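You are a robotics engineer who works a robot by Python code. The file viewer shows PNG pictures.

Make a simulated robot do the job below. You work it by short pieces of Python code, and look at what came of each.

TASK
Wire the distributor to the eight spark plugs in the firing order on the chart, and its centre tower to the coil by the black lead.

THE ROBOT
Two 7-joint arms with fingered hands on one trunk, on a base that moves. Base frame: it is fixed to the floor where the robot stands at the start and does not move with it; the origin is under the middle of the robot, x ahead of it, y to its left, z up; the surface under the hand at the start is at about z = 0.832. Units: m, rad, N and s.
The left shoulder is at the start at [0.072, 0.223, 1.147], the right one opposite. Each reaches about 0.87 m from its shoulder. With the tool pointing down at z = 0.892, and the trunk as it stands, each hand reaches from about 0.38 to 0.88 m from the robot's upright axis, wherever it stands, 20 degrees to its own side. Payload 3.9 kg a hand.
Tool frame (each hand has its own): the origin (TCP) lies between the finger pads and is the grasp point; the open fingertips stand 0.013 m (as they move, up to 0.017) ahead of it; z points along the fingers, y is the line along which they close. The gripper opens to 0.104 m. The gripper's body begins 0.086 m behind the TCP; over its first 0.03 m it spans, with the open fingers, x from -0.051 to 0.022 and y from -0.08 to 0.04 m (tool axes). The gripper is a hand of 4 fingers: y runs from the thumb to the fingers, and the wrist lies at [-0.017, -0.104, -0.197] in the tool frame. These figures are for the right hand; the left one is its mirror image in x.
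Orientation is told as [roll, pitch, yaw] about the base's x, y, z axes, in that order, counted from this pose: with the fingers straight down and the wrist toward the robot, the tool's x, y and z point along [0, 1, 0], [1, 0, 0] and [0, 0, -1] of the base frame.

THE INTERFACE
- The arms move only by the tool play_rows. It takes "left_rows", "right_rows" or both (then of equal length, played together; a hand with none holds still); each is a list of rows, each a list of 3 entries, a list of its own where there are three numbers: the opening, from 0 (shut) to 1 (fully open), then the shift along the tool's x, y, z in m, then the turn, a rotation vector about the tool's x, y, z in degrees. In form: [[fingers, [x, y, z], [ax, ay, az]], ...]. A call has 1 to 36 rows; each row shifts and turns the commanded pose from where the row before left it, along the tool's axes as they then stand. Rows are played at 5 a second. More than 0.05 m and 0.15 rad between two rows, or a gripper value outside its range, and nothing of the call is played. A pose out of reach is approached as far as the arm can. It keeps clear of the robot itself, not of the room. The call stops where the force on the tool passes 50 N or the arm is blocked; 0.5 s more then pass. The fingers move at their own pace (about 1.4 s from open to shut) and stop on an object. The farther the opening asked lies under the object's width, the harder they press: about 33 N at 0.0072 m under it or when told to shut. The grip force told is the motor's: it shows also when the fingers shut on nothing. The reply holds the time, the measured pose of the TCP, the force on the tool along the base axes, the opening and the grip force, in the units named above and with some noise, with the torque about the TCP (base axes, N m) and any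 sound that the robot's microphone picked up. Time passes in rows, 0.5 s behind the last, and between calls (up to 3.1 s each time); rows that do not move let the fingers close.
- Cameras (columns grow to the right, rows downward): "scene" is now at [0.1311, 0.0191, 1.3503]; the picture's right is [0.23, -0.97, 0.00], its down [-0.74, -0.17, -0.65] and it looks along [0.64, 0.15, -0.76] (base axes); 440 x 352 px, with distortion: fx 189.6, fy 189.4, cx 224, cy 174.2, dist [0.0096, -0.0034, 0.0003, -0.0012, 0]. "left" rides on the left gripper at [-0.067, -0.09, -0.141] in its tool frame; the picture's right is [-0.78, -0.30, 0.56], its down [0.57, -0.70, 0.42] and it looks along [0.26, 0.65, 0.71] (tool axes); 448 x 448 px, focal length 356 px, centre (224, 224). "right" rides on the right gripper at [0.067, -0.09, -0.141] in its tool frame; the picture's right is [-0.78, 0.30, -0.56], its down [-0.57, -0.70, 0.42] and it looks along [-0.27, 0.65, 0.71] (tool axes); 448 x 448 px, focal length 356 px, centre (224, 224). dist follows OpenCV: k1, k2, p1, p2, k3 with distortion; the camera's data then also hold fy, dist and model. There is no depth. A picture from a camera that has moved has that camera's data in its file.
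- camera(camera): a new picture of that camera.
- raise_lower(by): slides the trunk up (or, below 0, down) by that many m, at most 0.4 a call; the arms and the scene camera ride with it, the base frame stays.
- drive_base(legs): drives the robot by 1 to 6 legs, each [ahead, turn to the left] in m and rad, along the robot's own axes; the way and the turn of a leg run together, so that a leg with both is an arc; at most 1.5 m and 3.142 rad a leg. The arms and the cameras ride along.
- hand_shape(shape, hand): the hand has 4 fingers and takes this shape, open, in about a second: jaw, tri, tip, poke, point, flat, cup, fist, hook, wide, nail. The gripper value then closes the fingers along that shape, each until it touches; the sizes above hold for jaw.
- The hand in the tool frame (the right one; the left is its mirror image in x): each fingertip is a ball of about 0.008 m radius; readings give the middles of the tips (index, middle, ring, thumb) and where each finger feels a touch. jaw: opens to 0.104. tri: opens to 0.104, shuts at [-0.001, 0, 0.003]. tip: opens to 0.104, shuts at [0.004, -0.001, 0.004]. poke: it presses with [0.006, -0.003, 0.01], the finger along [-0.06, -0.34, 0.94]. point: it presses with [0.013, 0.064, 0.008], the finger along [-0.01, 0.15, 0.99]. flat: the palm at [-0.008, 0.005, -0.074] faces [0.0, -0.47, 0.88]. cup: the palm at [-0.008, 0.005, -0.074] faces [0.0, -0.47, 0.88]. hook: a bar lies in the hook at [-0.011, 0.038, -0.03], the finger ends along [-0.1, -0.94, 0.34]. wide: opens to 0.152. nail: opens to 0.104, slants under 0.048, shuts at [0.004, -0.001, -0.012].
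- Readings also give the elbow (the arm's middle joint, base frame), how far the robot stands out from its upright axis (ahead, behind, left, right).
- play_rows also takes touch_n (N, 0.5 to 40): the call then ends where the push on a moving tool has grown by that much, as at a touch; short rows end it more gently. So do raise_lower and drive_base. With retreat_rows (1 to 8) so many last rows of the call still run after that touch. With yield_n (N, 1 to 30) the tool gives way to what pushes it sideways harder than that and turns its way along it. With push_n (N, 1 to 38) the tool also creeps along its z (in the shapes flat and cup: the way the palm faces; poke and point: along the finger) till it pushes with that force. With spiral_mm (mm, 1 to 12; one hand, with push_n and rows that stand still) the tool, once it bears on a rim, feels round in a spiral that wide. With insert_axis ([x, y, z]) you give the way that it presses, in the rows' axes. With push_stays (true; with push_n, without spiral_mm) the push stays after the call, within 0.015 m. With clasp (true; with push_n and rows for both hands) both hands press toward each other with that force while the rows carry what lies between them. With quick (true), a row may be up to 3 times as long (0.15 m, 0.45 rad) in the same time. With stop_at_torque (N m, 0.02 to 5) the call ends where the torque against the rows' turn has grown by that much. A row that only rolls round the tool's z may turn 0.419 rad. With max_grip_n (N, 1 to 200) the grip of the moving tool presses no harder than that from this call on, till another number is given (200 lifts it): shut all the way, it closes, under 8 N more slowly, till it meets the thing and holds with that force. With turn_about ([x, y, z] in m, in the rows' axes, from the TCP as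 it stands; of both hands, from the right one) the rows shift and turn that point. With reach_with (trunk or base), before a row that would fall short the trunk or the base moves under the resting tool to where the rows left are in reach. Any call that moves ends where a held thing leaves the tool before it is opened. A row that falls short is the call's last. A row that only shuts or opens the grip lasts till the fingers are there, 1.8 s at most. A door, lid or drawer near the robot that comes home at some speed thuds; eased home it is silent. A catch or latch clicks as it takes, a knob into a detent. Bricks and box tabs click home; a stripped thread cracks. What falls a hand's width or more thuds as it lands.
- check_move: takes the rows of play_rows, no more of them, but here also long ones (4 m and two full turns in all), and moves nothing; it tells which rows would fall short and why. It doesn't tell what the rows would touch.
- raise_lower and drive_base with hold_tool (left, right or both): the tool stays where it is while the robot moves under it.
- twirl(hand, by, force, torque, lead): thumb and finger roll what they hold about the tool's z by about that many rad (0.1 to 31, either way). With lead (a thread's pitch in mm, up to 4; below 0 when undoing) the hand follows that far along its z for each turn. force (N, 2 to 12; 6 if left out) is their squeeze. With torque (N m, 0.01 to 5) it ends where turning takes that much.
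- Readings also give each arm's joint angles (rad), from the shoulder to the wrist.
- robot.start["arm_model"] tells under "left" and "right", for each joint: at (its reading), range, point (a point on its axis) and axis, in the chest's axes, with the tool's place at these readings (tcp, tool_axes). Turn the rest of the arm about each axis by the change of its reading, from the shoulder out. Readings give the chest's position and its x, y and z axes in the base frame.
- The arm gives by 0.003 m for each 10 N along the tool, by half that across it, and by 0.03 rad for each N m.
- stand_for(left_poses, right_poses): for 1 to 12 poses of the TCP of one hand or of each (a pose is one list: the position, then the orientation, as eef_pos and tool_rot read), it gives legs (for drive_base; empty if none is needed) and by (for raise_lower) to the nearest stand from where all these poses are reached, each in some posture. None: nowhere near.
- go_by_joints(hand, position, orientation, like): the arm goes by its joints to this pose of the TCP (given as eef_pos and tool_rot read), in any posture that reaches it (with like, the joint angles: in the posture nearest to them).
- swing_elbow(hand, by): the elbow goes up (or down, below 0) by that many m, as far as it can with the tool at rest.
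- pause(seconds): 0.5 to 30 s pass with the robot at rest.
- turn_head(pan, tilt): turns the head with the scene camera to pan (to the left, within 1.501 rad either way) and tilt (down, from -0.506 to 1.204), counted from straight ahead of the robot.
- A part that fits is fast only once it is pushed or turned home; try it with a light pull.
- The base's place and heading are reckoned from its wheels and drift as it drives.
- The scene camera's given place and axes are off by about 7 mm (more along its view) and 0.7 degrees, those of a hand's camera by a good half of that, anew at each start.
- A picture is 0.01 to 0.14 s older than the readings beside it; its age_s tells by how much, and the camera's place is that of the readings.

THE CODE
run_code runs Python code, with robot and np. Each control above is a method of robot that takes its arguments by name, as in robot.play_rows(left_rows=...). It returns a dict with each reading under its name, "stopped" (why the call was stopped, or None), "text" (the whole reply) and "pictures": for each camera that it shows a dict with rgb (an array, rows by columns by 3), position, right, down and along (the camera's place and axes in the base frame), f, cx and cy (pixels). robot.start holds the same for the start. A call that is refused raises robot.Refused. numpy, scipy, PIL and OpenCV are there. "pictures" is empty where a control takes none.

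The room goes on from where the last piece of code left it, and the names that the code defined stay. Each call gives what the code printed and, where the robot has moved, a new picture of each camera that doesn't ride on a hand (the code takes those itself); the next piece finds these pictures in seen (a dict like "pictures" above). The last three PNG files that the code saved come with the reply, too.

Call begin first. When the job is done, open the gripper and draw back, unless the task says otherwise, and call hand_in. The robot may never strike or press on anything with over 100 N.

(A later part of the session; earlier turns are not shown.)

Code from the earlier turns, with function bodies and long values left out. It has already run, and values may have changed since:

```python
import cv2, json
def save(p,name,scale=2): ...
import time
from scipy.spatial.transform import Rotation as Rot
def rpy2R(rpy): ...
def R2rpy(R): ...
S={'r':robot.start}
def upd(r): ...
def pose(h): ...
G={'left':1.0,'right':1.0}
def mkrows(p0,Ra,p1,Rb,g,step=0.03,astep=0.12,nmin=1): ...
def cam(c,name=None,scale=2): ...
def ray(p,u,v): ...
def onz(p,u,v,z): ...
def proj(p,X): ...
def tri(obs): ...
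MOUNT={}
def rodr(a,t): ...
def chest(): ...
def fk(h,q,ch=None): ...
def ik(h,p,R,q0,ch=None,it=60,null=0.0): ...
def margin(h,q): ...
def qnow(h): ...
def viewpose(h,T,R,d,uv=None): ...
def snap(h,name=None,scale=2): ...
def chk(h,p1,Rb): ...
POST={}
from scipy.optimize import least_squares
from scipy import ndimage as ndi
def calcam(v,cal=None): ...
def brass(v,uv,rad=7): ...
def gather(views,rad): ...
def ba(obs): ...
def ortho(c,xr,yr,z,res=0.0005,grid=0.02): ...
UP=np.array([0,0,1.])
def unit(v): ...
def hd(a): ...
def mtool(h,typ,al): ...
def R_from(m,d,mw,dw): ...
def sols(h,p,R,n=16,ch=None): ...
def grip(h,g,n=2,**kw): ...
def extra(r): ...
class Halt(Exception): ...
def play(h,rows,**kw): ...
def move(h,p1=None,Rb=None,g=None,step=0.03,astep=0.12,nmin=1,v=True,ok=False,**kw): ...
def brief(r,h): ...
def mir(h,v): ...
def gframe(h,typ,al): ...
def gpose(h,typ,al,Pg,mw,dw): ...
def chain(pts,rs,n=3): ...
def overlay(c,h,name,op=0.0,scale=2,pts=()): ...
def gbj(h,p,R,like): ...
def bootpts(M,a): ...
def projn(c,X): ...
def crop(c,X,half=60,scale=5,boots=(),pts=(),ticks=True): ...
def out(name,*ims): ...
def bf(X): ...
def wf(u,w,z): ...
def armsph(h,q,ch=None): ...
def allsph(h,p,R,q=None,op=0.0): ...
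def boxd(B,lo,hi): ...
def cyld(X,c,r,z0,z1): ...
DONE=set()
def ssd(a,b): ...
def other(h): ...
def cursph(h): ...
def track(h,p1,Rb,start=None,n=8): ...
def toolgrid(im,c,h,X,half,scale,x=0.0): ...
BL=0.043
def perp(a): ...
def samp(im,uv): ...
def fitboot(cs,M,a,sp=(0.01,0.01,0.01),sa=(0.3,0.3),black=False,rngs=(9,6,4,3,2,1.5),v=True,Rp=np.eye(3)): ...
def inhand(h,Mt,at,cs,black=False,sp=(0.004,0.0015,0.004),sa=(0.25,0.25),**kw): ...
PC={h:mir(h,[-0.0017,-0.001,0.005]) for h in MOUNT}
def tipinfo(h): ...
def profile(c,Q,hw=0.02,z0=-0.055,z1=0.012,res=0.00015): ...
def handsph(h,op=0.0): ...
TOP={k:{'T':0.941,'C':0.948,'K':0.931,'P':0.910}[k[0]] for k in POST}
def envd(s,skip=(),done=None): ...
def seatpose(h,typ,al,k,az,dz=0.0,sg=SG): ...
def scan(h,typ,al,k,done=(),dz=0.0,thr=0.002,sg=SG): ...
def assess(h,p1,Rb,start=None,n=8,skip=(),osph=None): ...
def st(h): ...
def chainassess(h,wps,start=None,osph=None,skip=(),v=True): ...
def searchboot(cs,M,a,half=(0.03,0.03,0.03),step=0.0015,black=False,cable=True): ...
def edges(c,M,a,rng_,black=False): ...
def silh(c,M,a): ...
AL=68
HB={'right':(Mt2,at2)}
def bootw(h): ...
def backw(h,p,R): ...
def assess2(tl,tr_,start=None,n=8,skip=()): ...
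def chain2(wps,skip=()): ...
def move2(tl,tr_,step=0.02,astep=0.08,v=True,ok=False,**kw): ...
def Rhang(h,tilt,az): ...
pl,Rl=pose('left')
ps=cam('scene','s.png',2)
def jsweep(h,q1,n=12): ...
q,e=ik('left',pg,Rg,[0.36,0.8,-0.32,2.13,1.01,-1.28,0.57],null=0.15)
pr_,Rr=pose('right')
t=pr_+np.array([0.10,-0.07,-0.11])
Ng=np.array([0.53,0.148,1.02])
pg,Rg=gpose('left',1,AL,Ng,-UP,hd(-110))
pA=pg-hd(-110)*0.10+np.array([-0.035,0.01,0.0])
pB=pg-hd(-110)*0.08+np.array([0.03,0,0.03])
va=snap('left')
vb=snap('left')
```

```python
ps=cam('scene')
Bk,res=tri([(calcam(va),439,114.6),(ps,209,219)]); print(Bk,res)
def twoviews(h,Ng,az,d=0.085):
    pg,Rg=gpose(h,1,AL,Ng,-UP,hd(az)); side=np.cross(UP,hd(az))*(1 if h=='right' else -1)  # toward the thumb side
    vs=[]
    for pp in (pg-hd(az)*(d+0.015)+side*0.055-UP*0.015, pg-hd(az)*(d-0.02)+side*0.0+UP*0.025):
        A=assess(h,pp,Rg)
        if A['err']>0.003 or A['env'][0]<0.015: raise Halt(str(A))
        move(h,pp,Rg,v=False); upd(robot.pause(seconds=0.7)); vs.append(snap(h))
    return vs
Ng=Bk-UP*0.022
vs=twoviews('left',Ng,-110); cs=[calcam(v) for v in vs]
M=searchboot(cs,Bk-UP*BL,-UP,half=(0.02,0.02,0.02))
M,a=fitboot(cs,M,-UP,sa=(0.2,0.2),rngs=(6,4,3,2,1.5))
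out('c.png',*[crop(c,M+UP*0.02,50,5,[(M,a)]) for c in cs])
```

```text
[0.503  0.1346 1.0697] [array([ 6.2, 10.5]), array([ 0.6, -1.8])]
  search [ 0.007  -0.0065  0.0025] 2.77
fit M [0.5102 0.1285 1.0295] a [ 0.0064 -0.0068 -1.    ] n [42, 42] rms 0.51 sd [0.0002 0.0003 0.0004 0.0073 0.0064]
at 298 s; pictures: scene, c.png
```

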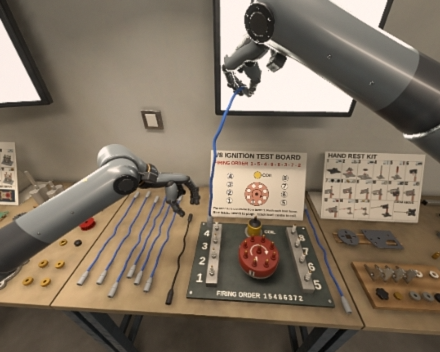

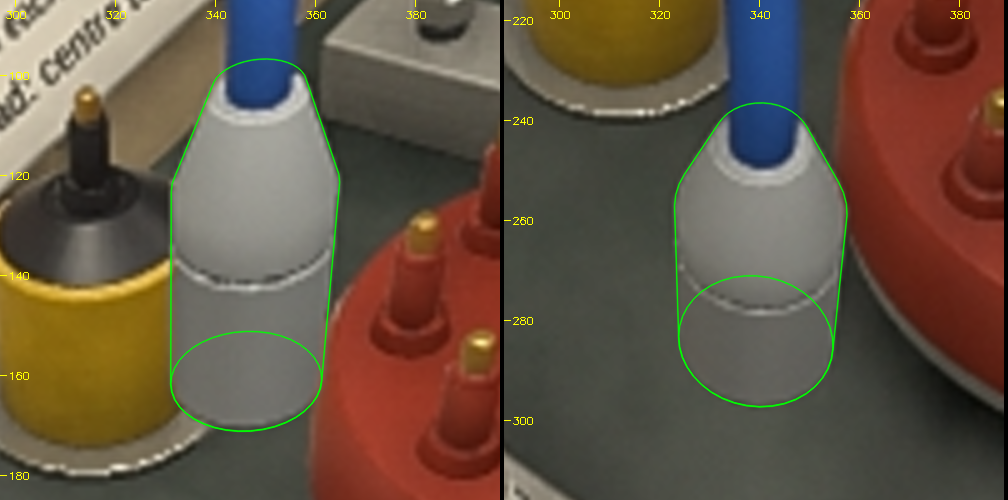

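```python
def airgrasp(h,M,a,az,f=20,black=False,sg=0.020):
    Fg=M-a*sg; pg,Rg=gpose(h,1,AL,Fg,a,hd(az)); pre=pg-Rg[:,2]*0.012-hd(az)*0.03
    o,_=chainassess(h,[(pre,Rg),(pg,Rg)],v=False)
    if max(A['err'] for A in o)>0.003 or min(A['env'][0] for A in o)<0.01: raise Halt(str(o))
    move(h,pre,Rg,g=0.38,v=False); move(h,pg,Rg,step=0.006,v=False); upd(robot.pause(seconds=0.8))
    v0=snap(h); M1,a1=fitboot([calcam(v0)],M,a,sp=(0.004,0.004,0.0005),sa=(0.03,0.03),rngs=(8,6,4,3,2,1.5),black=black)
    p,R=pose(h); off=R.T@(M1-a1*sg-(p+R@PC[h])); print('  offset in tool',off)
    if np.linalg.norm(off[[0,2]])>0.0025 and np.linalg.norm(off)<0.012: move(h,p+R@off,R,v=False); upd(robot.pause(seconds=0.6))
    grip(h,0.0,3,max_grip_n=10); grip(h,0.0,3,max_grip_n=f); tipinfo(h); v2=snap(h)
    m,d=gframe(h,1,AL)
    Mt,at,M2,a2=inhand(h,PC[h]+m*sg,m,[calcam(v2)],sp=(0.002,0.002,0.002),sa=(0.15,0.15),rngs=(5,4,3,2,1.5),black=black)
    HB[h]=(Mt,at)
    out('c.png',crop(calcam(v0),Fg,50,4,[(M1,a1)]),crop(calcam(v2),Fg,50,4,[(M2,a2)]))
airgrasp('left',M,a,-110)
```

```text
fit M [0.5095 0.1269 1.0293] a [ 0.0084  0.0141 -0.9999] n [40] rms 0.75 sd [0.0003 0.0001 0.0005 0.0053 0.0084]
  offset in tool [-0.0035 -0.001   0.0019]
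  tips [-0.0069, 0.001, 0.0019] [0.011, 0.0121, 0.0049] [-0.001, -0.0119, 0.0023] touch [[-0.0033, 0.0019, -0.0012], [0.0089, 0.0078, 0.0041], None, [0.0013, -0.0075, 0.0019]] w 0.0055 19.0
  inhand M [ 0.0093 -0.0042  0.0236] a [ 0.34   -0.1134  0.9336] alpha 70.0 s 0.0203 off [ 0.0007 -0.0009 -0.0004]
at 306 s; pictures: scene, c.png
```

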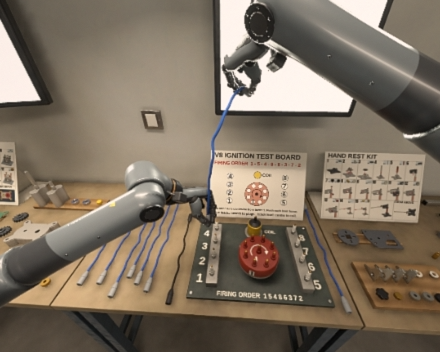

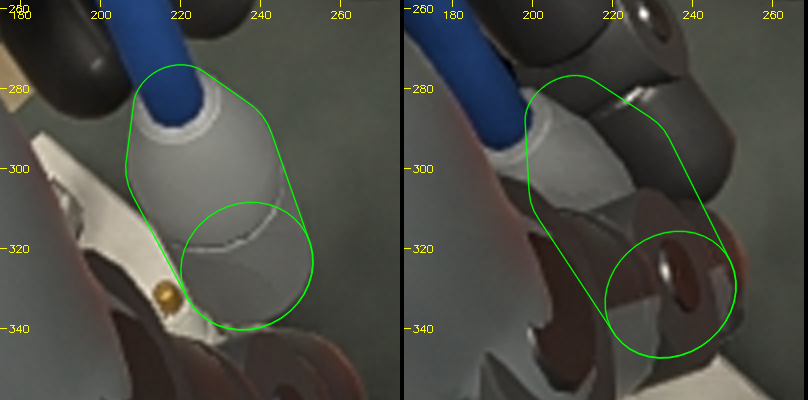

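```python
def hangoff(h,M,a,sg=0.020,black=False):
    v0=snap(h); M1,a1=fitboot([calcam(v0)],M,a,sp=(0.004,0.004,0.0005),sa=(0.03,0.03),rngs=(10,8,6,4,3,2,1.5),black=black,v=False)
    p,R=pose(h); off=R.T@(M1-a1*sg-(p+R@PC[h])); m,d=gframe(h,1,AL); print('  M',M1,'offset in tool',off,'toward index %.4f'%(off@d),'along %.4f'%(off@m))
    tips=[p+R@t for t in np.array(S['r'][h+'_fingertips'])[[0,1,3]]]
    return off,M1,a1,crop(calcam(v0),M1-a1*sg,60,4,[(M1,a1)],tips)
grip('left',0.3,3,max_grip_n=200); upd(robot.pause(seconds=2)); tipinfo('left')
off,M1,a1,im=hangoff('left',M,a); out('c.png',im)
```

```text
tips [-0.0087, 0.0231, 0.0032] [0.0115, 0.0235, 0.0043] [0.0002, -0.0238, 0.003] touch None w 0.0293 0.0
  M [0.5118 0.1272 1.0291] offset in tool [ 0.0018  0.0027 -0.    ] toward index -0.0016 along 0.0006
at 310 s; pictures: scene, c.png
```

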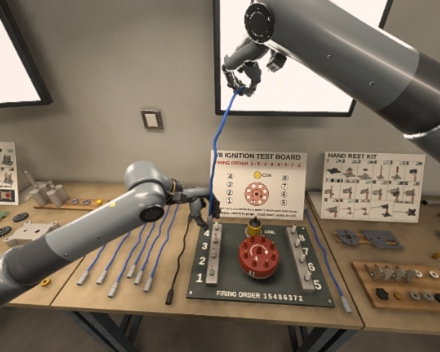

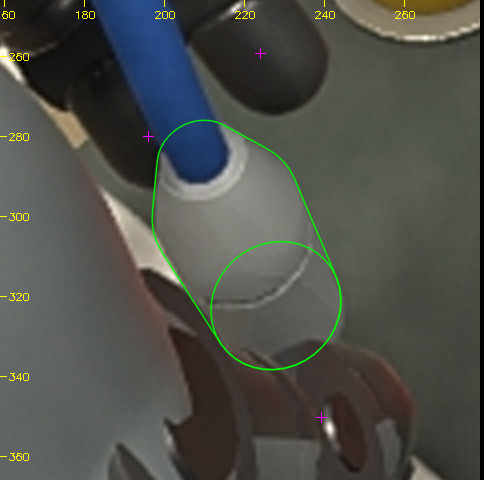

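```python
def centre_close(h,M,a,f=20,tgt=0.0012,black=False,sg=0.020):
    m,d=gframe(h,1,AL); ims=[]
    for i in range(5):
        off,M,a1,im=hangoff(h,M,a,sg,black); err=off-d*tgt
        if abs(err@d)<0.0006 and abs(err@m)<0.0015 and abs(err[1])<0.003: break
        if np.linalg.norm(err)>0.014: out('c.png',im); raise Halt('far off')
        p,R=pose(h); move(h,p+R@(err*0.8),R,v=False); upd(robot.pause(seconds=0.6))
    grip(h,0.0,3,max_grip_n=8); tipinfo(h); grip(h,0.0,3,max_grip_n=f); tipinfo(h); v2=snap(h)
    Mt,at,M2,a2=inhand(h,PC[h]+m*sg,m,[calcam(v2)],sp=(0.002,0.002,0.002),sa=(0.15,0.15),rngs=(5,4,3,2,1.5),black=black)
    HB[h]=(Mt,at); out('c.png',im,crop(calcam(v2),M2-a2*sg,60,4,[(M2,a2)]))
centre_close('left',M1,a)
```

```text
M [0.5125 0.1271 1.0288] offset in tool [0.002  0.0032 0.0003] toward index -0.0018 along 0.0010
  M [0.5125 0.1265 1.0286] offset in tool [-0.0001 -0.0004 -0.0011] toward index -0.0003 along -0.0011
  M [0.5112 0.1279 1.0283] offset in tool [-0.0006  0.0002  0.0008] toward index 0.0009 along 0.0005
  tips [-0.0089, 0.0155, 0.0041] [0.0112, 0.0133, 0.0037] [0.0, -0.0129, 0.0031] touch [[-0.0039, 0.0096, 0.0031], [0.007, 0.01, 0.005], None, [0.0015, -0.0051, 0.0032]] w 0.0088 6.3
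  tips [-0.0079, 0.0143, 0.0047] [0.0113, 0.0131, 0.0035] [0.0004, -0.0109, 0.003] touch [[-0.0049, 0.0095, 0.0025], [0.0071, 0.01, 0.005], None, [0.0012, -0.0058, 0.003]] w 0.0093 17.6
  inhand M [ 0.0078 -0.0006  0.0251] a [ 0.3218 -0.1117  0.9402] alpha 71.1 s 0.0208 off [-0.0006  0.0027  0.0005]
at 315 s; pictures: scene, c.png
```

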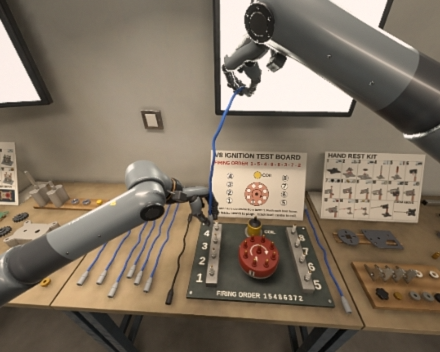

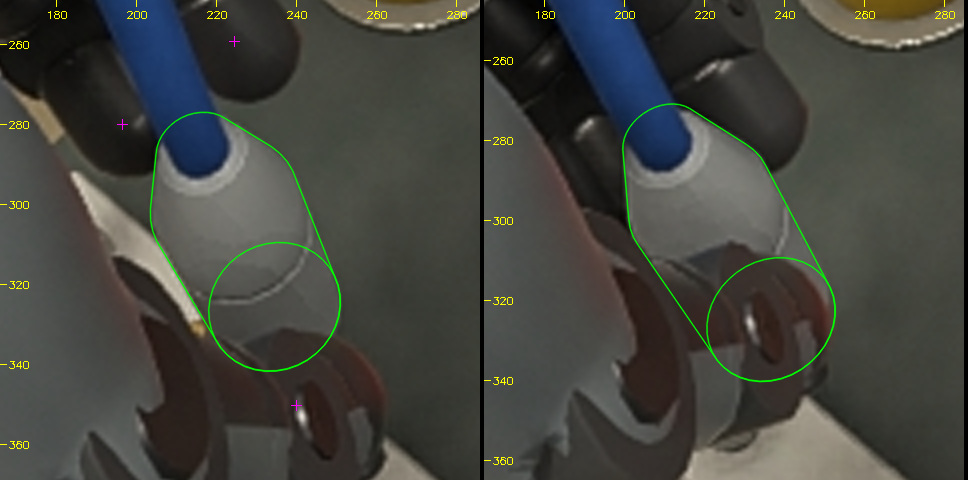

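```python
def hpose(h,Mw,az,aw=-UP):
    Mt,at=HB[h]; e=np.array([1.,0,0]) if h=='right' else np.array([-1.,0,0])
    d=e if abs(at[0])<0.85 else np.array([0,0,1.])
    R=R_from(at,d,aw,hd(az)); return np.array(Mw)-R@Mt,R
def camof(h,p,R):
    mp,mR=MOUNT[h];Rc=R@mR; return dict(position=p+R@mp,right=Rc[:,0],down=Rc[:,1],along=Rc[:,2],f=356.5,cx=224,cy=224)
def raygap(o,X,s,tmin=0.05):
    v=X-o;L=np.linalg.norm(v);v=v/L;t=np.clip((s[:,:3]-o)@v,0,L);dd=np.linalg.norm(o+t[:,None]*v-s[:,:3],axis=1)-s[:,3]
    return dd[t>tmin].min() if (t>tmin).any() else 1
def top(k,dz=0): return np.array([POST[k][0],POST[k][1],TOP[k]+dz])
def observers(h,X,wp,n=3000,lmax=0.30,zmin=0.94,azr=None,seed=0):
    """poses for hand h (maybe holding a boot mouth down) that see X, with the working hand at wp"""
    rg=np.random.default_rng(seed); w=other(h); qw,_=ik(w,*wp,qnow(w),null=0.1); ws=allsph(w,*wp,qw); sg=1 if h=='right' else -1; C=[]
    for i in range(n):
        az=sg*rg.uniform(*(azr or (70,200))); ang=rg.uniform(-180,180); dist=rg.uniform(0.12,0.30); Mw=X*[1,1,0]+hd(ang)*dist+UP*rg.uniform(zmin,zmin+0.08)
        if h in HB: p,R=hpose(h,Mw,az)
        else: p,R=gpose(h,1,AL,Mw,-UP,hd(az))
        c=camof(h,p,R); v=X-c['position']; L=np.linalg.norm(v)
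        if v@c['along']<0.1 or L>0.36: continue
        uv=proj(c,X)
        if uv.min()<45 or uv.max()>403: continue
        if h in HB and w in HB and not 0.12<np.linalg.norm(backw(h,p,R)-backw(w,*wp))<lmax: continue
        hs=allsph(h,p,R)
        if raygap(c['position'],X,hs[:-4])<0.02 or raygap(c['position'],X,ws)<0.006: continue
        if h in HB and raygap(c['position'],X,np.array([np.r_[Mw+UP*z,0.006] for z in np.arange(0,0.13,0.01)]))<0.012: continue
        if ssd(hs,ws)<0.04 or envd(np.vstack([hs,np.r_[Mw,0.01]]))[0]<0.02: continue
        C.append((L+0.3*(-v[2]/L),p,R,az,Mw,np.degrees(np.arctan2(v[1],v[0])),np.degrees(np.arcsin(-v[2]/L)),L,uv))
    C.sort(key=lambda t:t[0]); o=[]; bins=set()
    for c in C:
        b=int(c[5]//15)
        if b in bins: continue
        q,e=ik(h,c[1],c[2],QN[h],it=30,null=0.1); s=allsph(h,c[1],c[2],q)
        if e<0.002 and margin(h,q)>0.2 and ssd(s,ws)>0.04 and envd(s)[0]>0.02:
            bins.add(b); o.append(c)
    o.sort(key=lambda c:c[5])
    for i,c in enumerate(o): print(' ',i,'az %.0f'%c[3],c[4].round(3),'look %.0f down %.0f dist %.2f'%c[5:8],c[8].round())
    return o
QN={'left':np.array([0.5,1.05,-0.3,1.9,1.4,-1.15,0.4]),'right':np.array([0.95,0.85,-0.95,2.1,1.0,-1.1,1.0])}
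wp=hpose('left',top('T4',0.012),-100)
print(assess('left',*wp,skip=('T4',)))
t0=time.time(); O=observers('right',top('T4',0.008),wp,6000); print(time.time()-t0)
```

```text
{'err': 0.0, 'mg': 0.24, 'env': (0.029, 'T3'), 'oth': 0.236, 'q': array([ 0.59,  0.66, -0.86,  2.  ,  0.39, -1.12,  1.16])}
  0 az 96 [ 0.537 -0.132  0.957] look 42 down 43 dist 0.26 [ 49. 199.]
  1 az 117 [ 0.536 -0.125  0.94 ] look 49 down 38 dist 0.27 [122. 165.]
  2 az 122 [ 0.594 -0.125  0.941] look 66 down 42 dist 0.25 [ 61. 188.]
  3 az 137 [ 0.627 -0.12   0.941] look 81 down 41 dist 0.25 [ 55. 185.]
  4 az 149 [ 0.648 -0.128  0.944] look 93 down 39 dist 0.27 [ 61. 168.]
  5 az 161 [ 0.684 -0.13   0.981] look 106 down 41 dist 0.31 [ 52. 188.]
3.25909161567688
at 315 s; pictures: none, as the robot has not moved
```

```python
W=[(hpose('left',[0.54,0.10,1.02],-105),hpose('right',[0.62,-0.08,1.20],150)),
   (hpose('left',top('T4',0.05)+[0,0.02,0],-100),hpose('right',[0.61,-0.14,1.02],137)),
   (hpose('left',top('T4',0.02),-100),hpose('right',[0.61,-0.135,0.95],137))]
chain2(W)
for w in W: move2(*w,step=0.015)
upd(robot.pause(seconds=1)); tipinfo('left');tipinfo('right')
vr=snap('right','r.png'); vl=snap('left','l.png')
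```

```text
{'l': (0.0, 0.22, (0.117, 'T3'), [0.4, 1.0, -0.5, 2.3, 0.8, -1.1, 1.0]), 'r': (0.0, 0.62, (0.19, 'chart'), [1.3, 0.9, -0.7, 1.4, 1.9, -1.4, -0.1]), 'oth': 0.191, 'len': 0.333}
   {'l': (0.0, 0.25, (0.062, 'T3'), [0.6, 0.8, -0.8, 2.1, 0.5, -1.2, 1.2]), 'r': (0.0, 0.66, (0.123, 'T6'), [0.8, 1.0, -0.6, 1.7, 1.7, -1.1, -0.1]), 'oth': 0.119, 'len': 0.251}
   {'l': (0.0, 0.44, (0.034, 'T4'), [0.6, 0.7, -0.9, 2.0, 0.4, -1.1, 1.2]), 'r': (0.0, 0.84, (0.057, 'P7'), [0.7, 0.9, -0.6, 1.6, 1.6, -1.0, -0.2]), 'oth': 0.093, 'len': 0.16}
L p [0.5382, 0.1004, 1.0455] rot [-0.333, -0.111, -0.229] F [-0.3, -0.3, 0.1] w 0.009 17.3 q [0.42, 0.96, -0.52, 2.28, 0.76, -1.13, 0.93] 
R p [0.6194, -0.0797, 1.227] rot [0.392, -0.108, 1.005] F [-0.4, 0.4, -0.5] w 0.0054 28.0 q [1.24, 0.86, -0.59, 1.42, 1.88, -1.43, -0.09] 
L p [0.5738, 0.0199, 1.0193] rot [-0.328, -0.11, -0.133] F [0.2, 1.1, -0.1] w 0.0097 19.8 q [0.6, 0.7, -0.76, 2.08, 0.48, -1.21, 1.12] 
R p [0.6117, -0.1387, 1.046] rot [0.397, -0.112, 0.769] F [0.6, 0.1, -0.2] w 0.0055 28.6 q [0.82, 1.03, -0.64, 1.68, 1.75, -1.05, -0.08] 
L p [0.5725, -0.0019, 0.9855] rot [-0.328, -0.111, -0.133] F [-0.3, 0.3, 0.1] w 0.0091 19.8 q [0.58, 0.63, -0.83, 2.01, 0.39, -1.16, 1.14] 
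R p [0.6144, -0.1354, 0.9756] rot [0.392, -0.109, 0.77] F [0.4, -0.4, 0.5] w 0.0055 28.1 q [0.75, 0.96, -0.71, 1.62, 1.7, -0.96, -0.17] 
  tips [-0.0079, 0.0134, 0.0038] [0.0116, 0.0119, 0.003] [0.0001, -0.0113, 0.0025] touch [[-0.0058, 0.0093, 0.0035], [0.0082, 0.0098, 0.0047], None, [-0.0006, -0.0059, 0.0022]] w 0.0088 20.1
  tips [0.0083, 0.0124, 0.0038] [-0.0106, 0.0115, 0.0043] [0.0003, -0.0117, 0.0023] touch [[0.0049, 0.0081, 0.0024], [-0.0068, 0.0078, 0.0055], None, [-0.0002, -0.0077, 0.0027]] w 0.0047 28.4
at 324 s; pictures: scene, r.png, l.png
```

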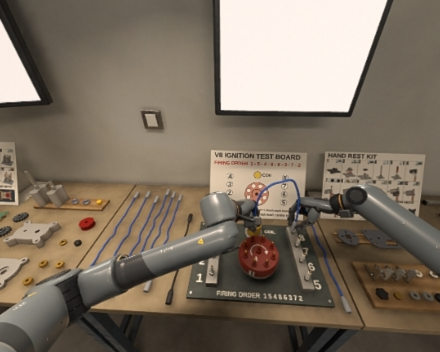

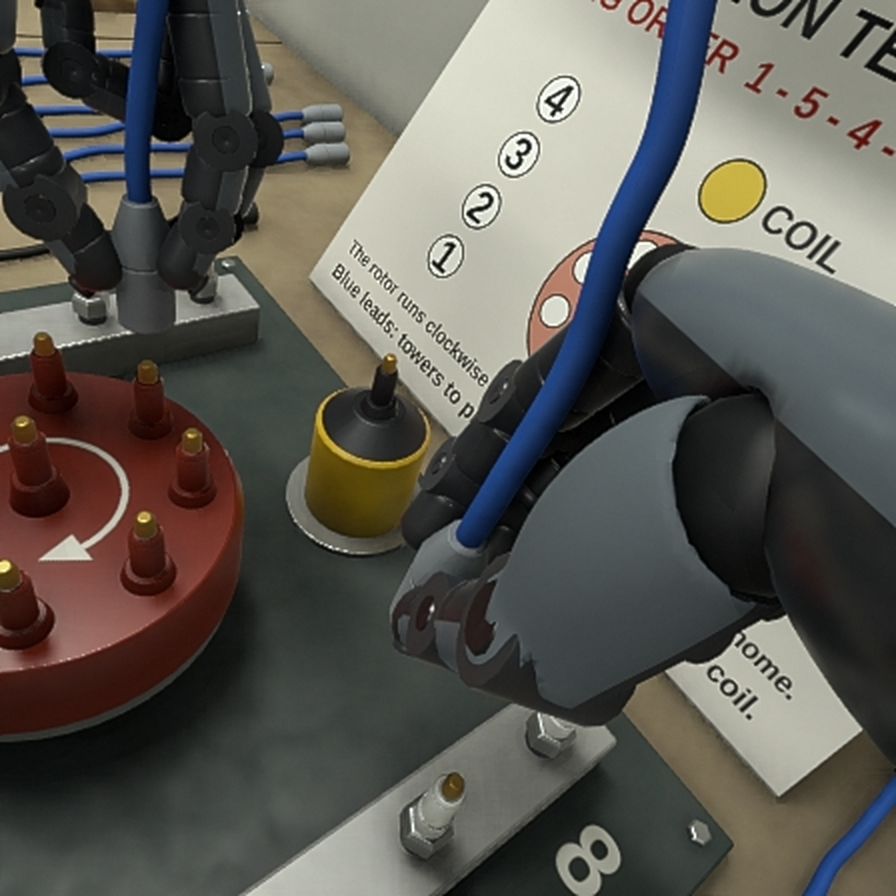

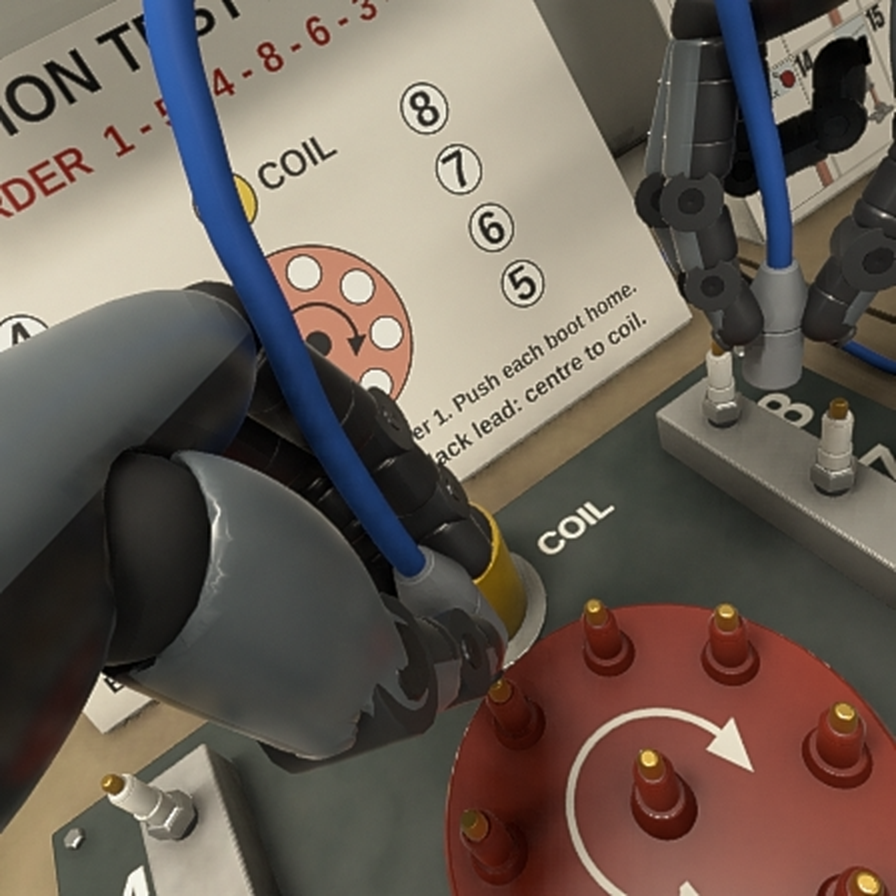

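```python
_silh0=silh
def silh(c,M,a):
    X,N=_silh0(c,M,a); v=c['position']-M; e1=unit(v-a*(v@a)); e2=np.cross(a,e1); k=abs(unit(v)@a)
    ts=np.linspace(-1.2,1.2,8)
    return np.vstack([X,[M-a*0.0425+0.0035*(np.cos(t)*e1+np.sin(t)*e2) for t in ts]]),np.vstack([N,[-a*np.cos(t)/max(0.3,np.sqrt(1-k*k))-np.sin(t)*e2*k*1.01 for t in ts]])
def brass(v,uv,rad=7,dist=0.36):
    im=v['rgb'].astype(float);u0,v0=int(round(uv[0])),int(round(uv[1])); ex=int(0.0055*356/dist)+1; n_=rad+ex
    if not(ex<u0<448-ex and ex<v0<448-ex):return None
    w=np.pad(im,((n_,n_),(n_,n_),(0,0)))[v0:v0+2*n_+1,u0:u0+2*n_+1];R_,G_,B_=w[...,0],w[...,1],w[...,2]
    m=(G_-B_>18)&(G_>0.58*R_)&(B_<0.62*G_)|((G_>200)&(R_>200)&(G_-B_>45))
    m=ndi.binary_fill_holes(m); lab,n=ndi.label(m); best=None; A0=(356/dist)**2*42e-6
    for i in range(1,n+1):
        ys,xs=np.nonzero(lab==i)
        if len(xs)<0.55*A0 or len(xs)>1.6*A0: continue
        if xs.min()==0 or ys.min()==0 or xs.max()==w.shape[1]-1 or ys.max()==w.shape[0]-1: continue
        c=np.array([xs.mean()+u0-n_,ys.mean()+v0-n_]);d=np.linalg.norm(c-uv)
        if d<rad and(best is None or d<best[0]):best=(d,c,len(xs))
    return None if best is None else best[1]+0.5
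def refcam(v,verb=True,sp=0.0012,sr=0.003):
    c=calcam(v); ob=[]
    for k,X in POST.items():
        if k in DONE or (X-c['position'])@c['along']<0.05: continue
        uv=brass(v,proj(c,X)-0.5,8,np.linalg.norm(X-c['position']))
        if uv is not None: ob.append((k,X,uv))
    if not ob:
        if verb: print('  no posts seen')
        return c
    Xs=np.array([o[1] for o in ob]);U=np.array([o[2] for o in ob]); c['hand']=v['hand']
    s=least_squares(lambda x:np.r_[((projn(calcam(c,x),Xs)-U)/0.4).ravel(),x[:3]/sp,x[3:]/sr],np.zeros(6),loss='soft_l1',x_scale=1e-3)
    if verb: print('  ref',v['hand'],[o[0] for o in ob],'before',(projn(c,Xs)-U).mean(0).round(1),'rms %.2f'%(0.4*np.sqrt((s.fun[:-6]**2).mean())),s.x)
    return calcam(c,s.x)
def measure(hs,vs,black=False,k=None,sp=(0.002,0.002,0.002),sa=(0.12,0.12),rngs=(7,5,4,3,2,1.5),name='c.png'):
    cs=[refcam(v) for v in vs]; ims=[]
    for h in hs:
        Mt,at,M,a=inhand(h,*HB[h],cs,black=black,sp=sp,sa=sa,rngs=rngs); HB[h]=(Mt,at); print('  world',h,M,a, '' if k is None or h!=hs[0] else 'rel post %s'%(M-top(k)))
        ims+=[crop(c,M-a*0.012,45,3 if len(hs)*len(cs)>3 else 5,[(M,a)],[POST[k]] if k else []) for c in cs]
    out(name,*ims); return cs
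cs=measure(['left','right'],[vl,vr],k='T4')
```

```text
ref left ['T3', 'T5', 'T6', 'T7', 'C', 'P4', 'P7'] before [ 0.3 -0.2] rms 0.41 [-0.0001  0.     -0.0015  0.0031  0.0001  0.0025]
  ref right ['T3', 'T4', 'T5', 'T6', 'C', 'K', 'P7'] before [-0.2 -0.9] rms 0.29 [-0.0002 -0.0004  0.0004  0.0009 -0.0002 -0.0008]
  inhand M [0.0057 0.0005 0.0239] a [ 0.2414 -0.0811  0.967 ] alpha 76.0 s 0.0191 off [-0.0006  0.0031  0.0004]
  world left [ 0.5754 -0.0044  0.9614] [ 0.0189 -0.0873 -0.996 ] rel post [ 0.0004 -0.0017  0.0204]
  inhand M [-0.0075 -0.0008  0.0245] a [-0.3136 -0.0715  0.9469] alpha 71.7 s 0.0203 off [0.0005 0.0016 0.0003]
  world right [ 0.614  -0.1324  0.9505] [-0.0234  0.0775 -0.9967]
at 324 s; pictures: c.png
```

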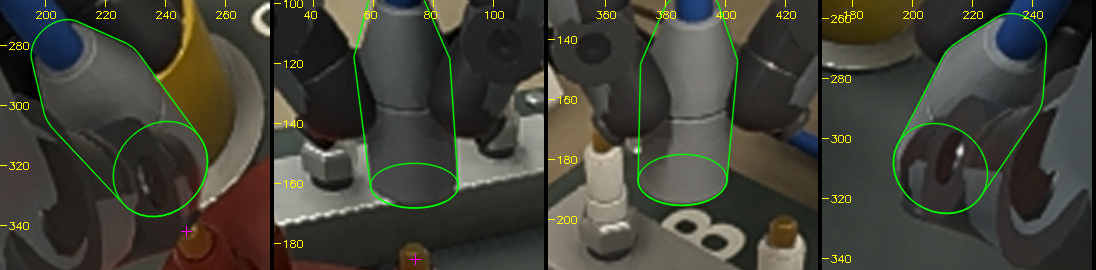

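```python
def settle(h,p,R,tol=0.0006,n=4):
    for i in range(n):
        upd(robot.pause(seconds=0.5)); p0,Ra=pose(h); e=p-p0; ang=np.linalg.norm(Rot.from_matrix(Ra.T@R).as_rotvec())
        if np.linalg.norm(e[:2])<tol and abs(e[2])<2*tol and ang<0.015: break
        move(h,p0+e*0.7,R if ang>0.015 else Ra,v=False)
    else: upd(robot.pause(seconds=0.5))
    print('  settle',h,i,p-pose(h)[0])
wp=hpose('left',top('T4',0.004),-100); move('left',*wp,step=0.005,v=False); settle('left',*wp)
vr=snap('right'); vl=snap('left'); cs=measure(['left'],[vl,vr],k='T4',rngs=(4,3,2,1.5))
```

```text
settle left 2 [-0.0005  0.0001 -0.0006]
  ref left ['T3', 'T5', 'T6', 'T7', 'C', 'P4', 'P7', 'P8'] before [-0.2  0.9] rms 0.52 [-0.0005  0.002  -0.002   0.0082 -0.0005 -0.0017]
  ref right ['T3', 'T5', 'T6', 'C', 'K', 'P7'] before [-0.2 -0.7] rms 0.21 [-0.0003 -0.0004  0.0005  0.0009 -0.0003 -0.0019]
  inhand M [ 0.0058 -0.0004  0.0236] a [ 0.2341 -0.0807  0.9689] alpha 76.4 s 0.0189 off [-0.0003  0.0021  0.0003]
  world left [ 0.5746 -0.0025  0.9458] [-0.0032 -0.0086 -1.    ] rel post [-0.0004  0.0001  0.0048]
at 330 s; pictures: scene, c.png
```

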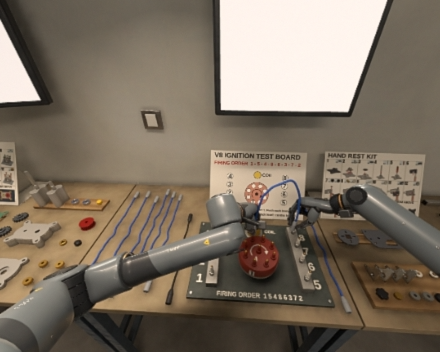

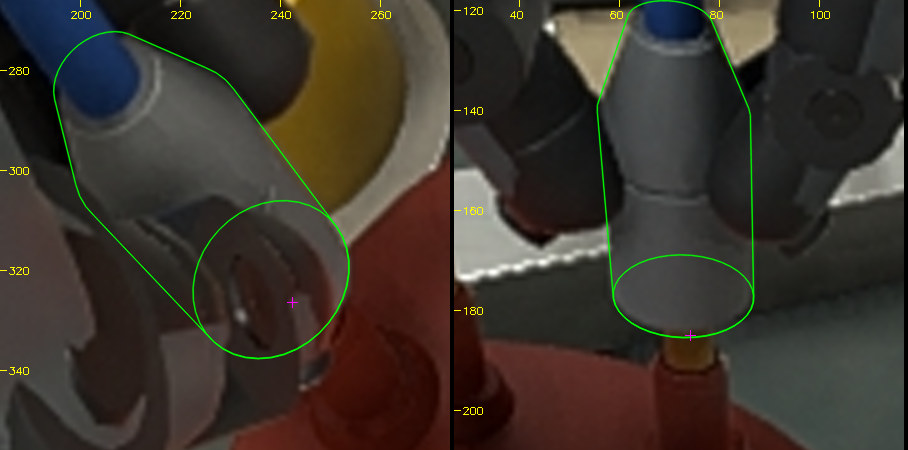

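```python
def stepdown(h,k,dz,fmax,nmax,touch=None):
    for i in range(nmax):
        p,R=pose(h); d=(R.T@(-UP*dz)).tolist()
        r=play(h,[[G[h],d,[0,0,0]]]+[[G[h],[0,0,0],[0,0,0]]]*3)
        M,a=bootw(h); F=np.array(r[h+'_force']); print('  depth %.1f'%((TOP[k]-M[2])*1000),'xy',((M-POST[k])[:2]*1000).round(1),'F',F,'w',r[h+'_grip_width'],r[h+'_finger_force'])
        if F[2]>fmax or np.linalg.norm(F[:2])>8 or r['stopped']: break
    return r
r=stepdown('left','T4',0.0025,4,11); print(r['text'][:200]); tipinfo('left')
vr=snap('right'); vl=snap('left'); M,a=bootw('left')
out('c.png',*[crop(refcam(v),M+UP*.01,45,5,[(M,a)]) for v in (vl,vr)])
```

```text
depth -1.5 xy [-1.  0.] F [-0.5  1.  -0.3] w 0.0086 20.6
  depth 0.7 xy [-2.   0.6] F [-0.4  0.9  0. ] w 0.0085 20.5
  depth 2.5 xy [-0.7 -0.6] F [ 0.   0.2 -0.6] w 0.0086 20.0
  depth 5.6 xy [-0.7 -1. ] F [ 0.7  0.3 -0.6] w 0.0086 20.3
  depth 7.1 xy [-0.8 -0.3] F [-0.1  0.  -0.2] w 0.0086 20.0
  depth 10.1 xy [-0.4  0.1] F [0.1 0.3 0.6] w 0.0086 20.3
  depth 9.9 xy [-1.5 -0.4] F [1.3 0.1 3. ] w 0.009 20.5
  depth 12.5 xy [-0.8 -1. ] F [2.  1.7 4.8] w 0.0087 20.2
t: 337.4
left_eef_pos: [0.5726, -0.0033, 0.9527]
left_tool_rot: [-0.247, -0.086, -0.156]
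left_force: [2.0, 1.7, 4.8]
left_mean force: [1.43, 0.31, 4.42]
left_ft_torque: [-0.03, -0.05, -0.01]
left_grip
  tips [-0.0079, 0.0134, 0.0038] [0.0104, 0.0123, 0.004] [-0.0003, -0.0105, 0.0025] touch [[-0.0045, 0.0092, 0.0027], [0.007, 0.01, 0.0066], None, [0.0012, -0.0051, 0.0017]] w 0.0087 20.2
  ref left ['T3', 'T5', 'T6', 'T7', 'P7', 'P8'] before [ 0.6 -2. ] rms 0.45 [ 0.0001  0.0001 -0.0001  0.0061  0.0009 -0.0001]
  ref right ['T3', 'T5', 'T6', 'C', 'K', 'P3', 'P7'] before [-0.3 -0.5] rms 0.38 [-0.0005 -0.001   0.0005 -0.0015  0.0001 -0.0028]
at 337 s; pictures: scene, c.png
```

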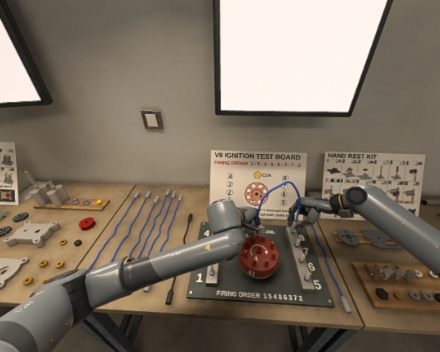

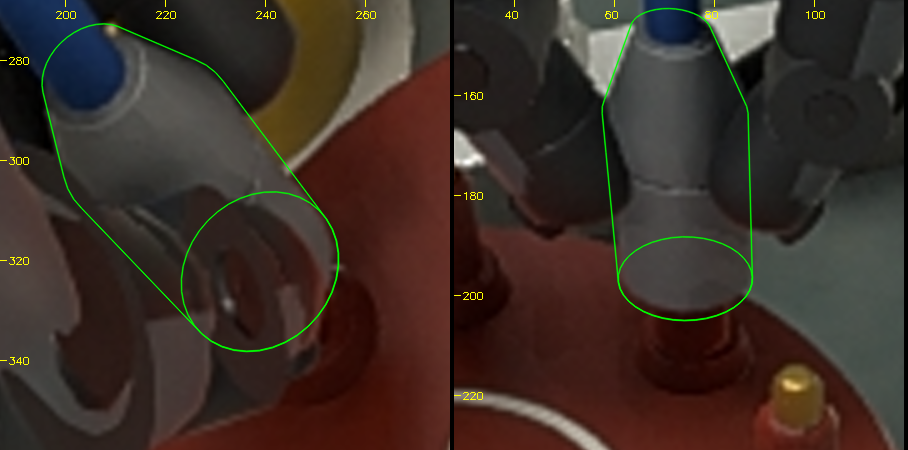

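```python
grip('left',0.0,2,max_grip_n=30)
r=stepdown('left','T4',0.002,16,9); tipinfo('left')
vr=snap('right'); vl=snap('left'); M,a=bootw('left')
out('c.png',*[crop(refcam(v),M+UP*.01,45,5,[(M,a)]) for v in (vl,vr)])
```

```text
depth 16.1 xy [-1.7 -1.4] F [1.5 1.2 3. ] w 0.008 29.5
  depth 15.7 xy [-1.3 -1.2] F [1.5 1.1 5.6] w 0.008 29.9
  depth 16.9 xy [-0.3  0.3] F [2.  0.1 8.2] w 0.0081 29.3
  depth 17.9 xy [0.  0.4] F [3.6 1.  9. ] w 0.0083 29.9
  depth 18.4 xy [0.1 0.4] F [2.9 0.5 9.7] w 0.0083 29.8
  depth 18.8 xy [-1.1 -0.8] F [ 1.7 -0.1 13. ] w 0.0083 30.5
  depth 19.3 xy [-0.9 -1. ] F [ 0.7  0.4 14.5] w 0.0084 29.9
  ! ['heard: snap']
  depth 22.3 xy [-0.3 -0.2] F [ 3.5  0.6 10. ] w 0.0084 30.2
  depth 25.8 xy [-0.3 -0.2] F [ 2.2  0.1 13.7] w 0.0084 30.4
  tips [-0.0086, 0.0115, 0.0029] [0.0108, 0.0122, 0.0025] [-0.0004, -0.0115, 0.0032] touch [[-0.0048, 0.0092, 0.0021], [0.0062, 0.0098, 0.0065], None, [0.0002, -0.0057, 0.0023]] w 0.0084 30.4
  ref left ['T6', 'T7', 'C', 'P7', 'P8'] before [ 0.2 -0.7] rms 0.48 [-0.0009 -0.0003 -0.0019  0.0013  0.0013  0.0003]
  ref right ['T5', 'T6', 'C', 'K', 'P3', 'P7'] before [-2.  -1.9] rms 0.34 [-0.0012 -0.0018 -0.     -0.0007 -0.0008 -0.003 ]
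at 346 s; pictures: scene, c.png
```

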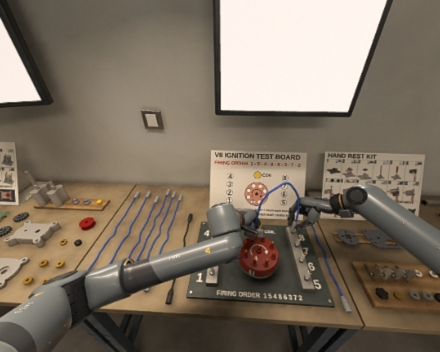

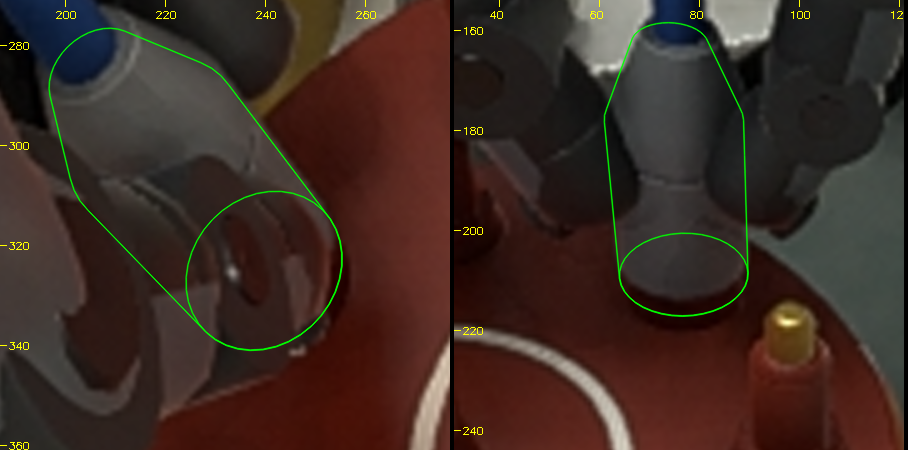

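```python
r=stepdown('left','T4',0.0015,18,3)
def zdepth(v,k,M):
    c=refcam(v,False); M1,a1=fitboot([c],M,-UP,sp=(0.0004,0.0004,0.005),sa=(0.03,0.03),rngs=(5,4,3,2,1.5),v=False); print('  seen depth %.1f'%((TOP[k]-M1[2])*1000)); return crop(c,M1+UP*.01,40,4,[(M1,a1)])
im1=zdepth(snap('right'),'T4',top('T4',-0.023))
for i in range(8):
    p,R=pose('left'); r=play('left',[[0,(R.T@(UP*0.0015)).tolist(),[0,0,0]]]+[[0,[0,0,0],[0,0,0]]]*3); print(r['left_eef_pos'],r['left_mean force'])
    if r['left_mean force'][2]<-2.5: break
im2=zdepth(snap('right'),'T4',top('T4',-0.023)); out('c.png',im1,im2)
```

```text
depth 26.0 xy [-0.4 -0.3] F [ 1.8 -0.6 15. ] w 0.0084 30.0
  depth 26.1 xy [-0.3 -0.3] F [ 2.9  0.3 16.9] w 0.0084 30.6
  depth 24.8 xy [ 0.1 -0.7] F [-1.5  1.9 18.3] w 0.0089 29.9
  seen depth 23.0
[0.573, -0.0029, 0.9404] [-0.47, 0.63, 16.86]
[0.573, -0.003, 0.9405] [-0.2, 1.47, 15.97]
[0.5729, -0.0029, 0.9406] [0.46, 0.28, 12.57]
[0.5729, -0.0029, 0.9406] [-0.27, 0.54, 11.41]
[0.5728, -0.0029, 0.9407] [0.93, -0.13, 8.39]
[0.5729, -0.0029, 0.9408] [0.14, 0.36, 7.07]
[0.5729, -0.0029, 0.9409] [0.65, -0.79, 4.85]
[0.5729, -0.0029, 0.9409] [1.12, -1.27, 2.85]
  seen depth 23.1
at 356 s; pictures: scene, c.png
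```

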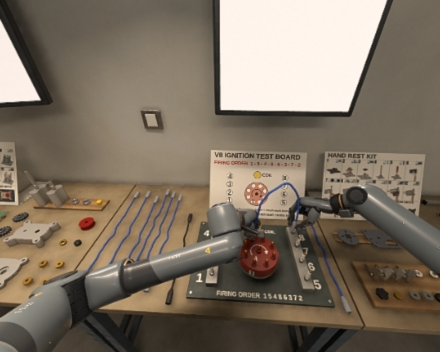

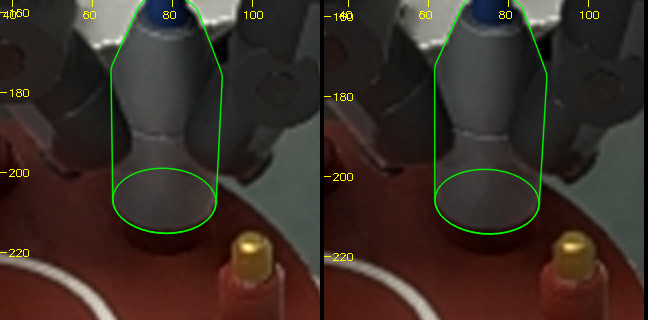

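```python
for i in range(8):
    p,R=pose('left'); r=play('left',[[0,(R.T@(UP*0.0015)).tolist(),[0,0,0]]]+[[0,[0,0,0],[0,0,0]]]*3); print(r['left_eef_pos'],r['left_mean force'])
    if r['left_mean force'][2]<-4: break
im1=zdepth(snap('right'),'T4',top('T4',-0.023))
p,R=pose('left'); r=play('left',[[0,(R.T@(-UP*0.0035)).tolist(),[0,0,0]]]+[[0,[0,0,0],[0,0,0]]]*3); print(r['left_eef_pos'],r['left_mean force'])
r=grip('left',0.26,3,max_grip_n=200); brief(r,'left'); tipinfo('left'); del HB['left']; DONE.add('T4')
p,R=pose('left'); move('left',p+UP*0.03,R,step=0.008); move('left',p+UP*0.06-hd(-100)*0.05,R,step=0.01)
upd(robot.pause(seconds=1)); vr=snap('right','r.png'); im2=zdepth(vr,'T4',top('T4',-0.023)); out('c.png',im1,im2)
```

```text
[0.5723, -0.0036, 0.9413] [0.26, -0.43, 0.96]
[0.5722, -0.0036, 0.9414] [2.2, -1.47, 0.06]
[0.5721, -0.0035, 0.9415] [2.5, -2.04, 0.35]
[0.5723, -0.0035, 0.9417] [1.32, -2.97, 0.16]
[0.5721, -0.0034, 0.9418] [2.81, -2.47, -1.31]
[0.5722, -0.0023, 0.941] [1.2, -3.06, -3.89]
[0.5721, -0.0022, 0.9412] [2.89, -3.08, -5.37]
  seen depth 22.2
[0.5723, -0.0024, 0.9411] [1.16, -1.25, -3.14]
L p [0.572, -0.0038, 0.9433] rot [-0.247, -0.081, -0.154] F [-0.5, 0.2, 0.6] w 0.0289 0.1 q [0.59, 0.61, -0.91, 1.93, 0.34, -1.15, 1.13] 
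  tips [-0.0092, 0.0204, 0.0036] [0.0107, 0.0204, 0.0038] [-0.0003, -0.023, 0.0024] touch None w 0.0289 0.1
L p [0.5707, -0.0035, 0.976] rot [-0.246, -0.081, -0.154] F [0.2, -0.3, -0.2] w 0.0289 0.0 q [0.62, 0.62, -0.87, 1.99, 0.39, -1.23, 1.12] 
L p [0.5814, 0.0463, 1.003] rot [-0.247, -0.081, -0.154] F [0.8, 1.1, -0.6] w 0.0289 0.1 q [0.6, 0.73, -0.75, 2.05, 0.52, -1.22, 1.03] 
  seen depth 22.6
at 370 s; pictures: scene, r.png, c.png
```

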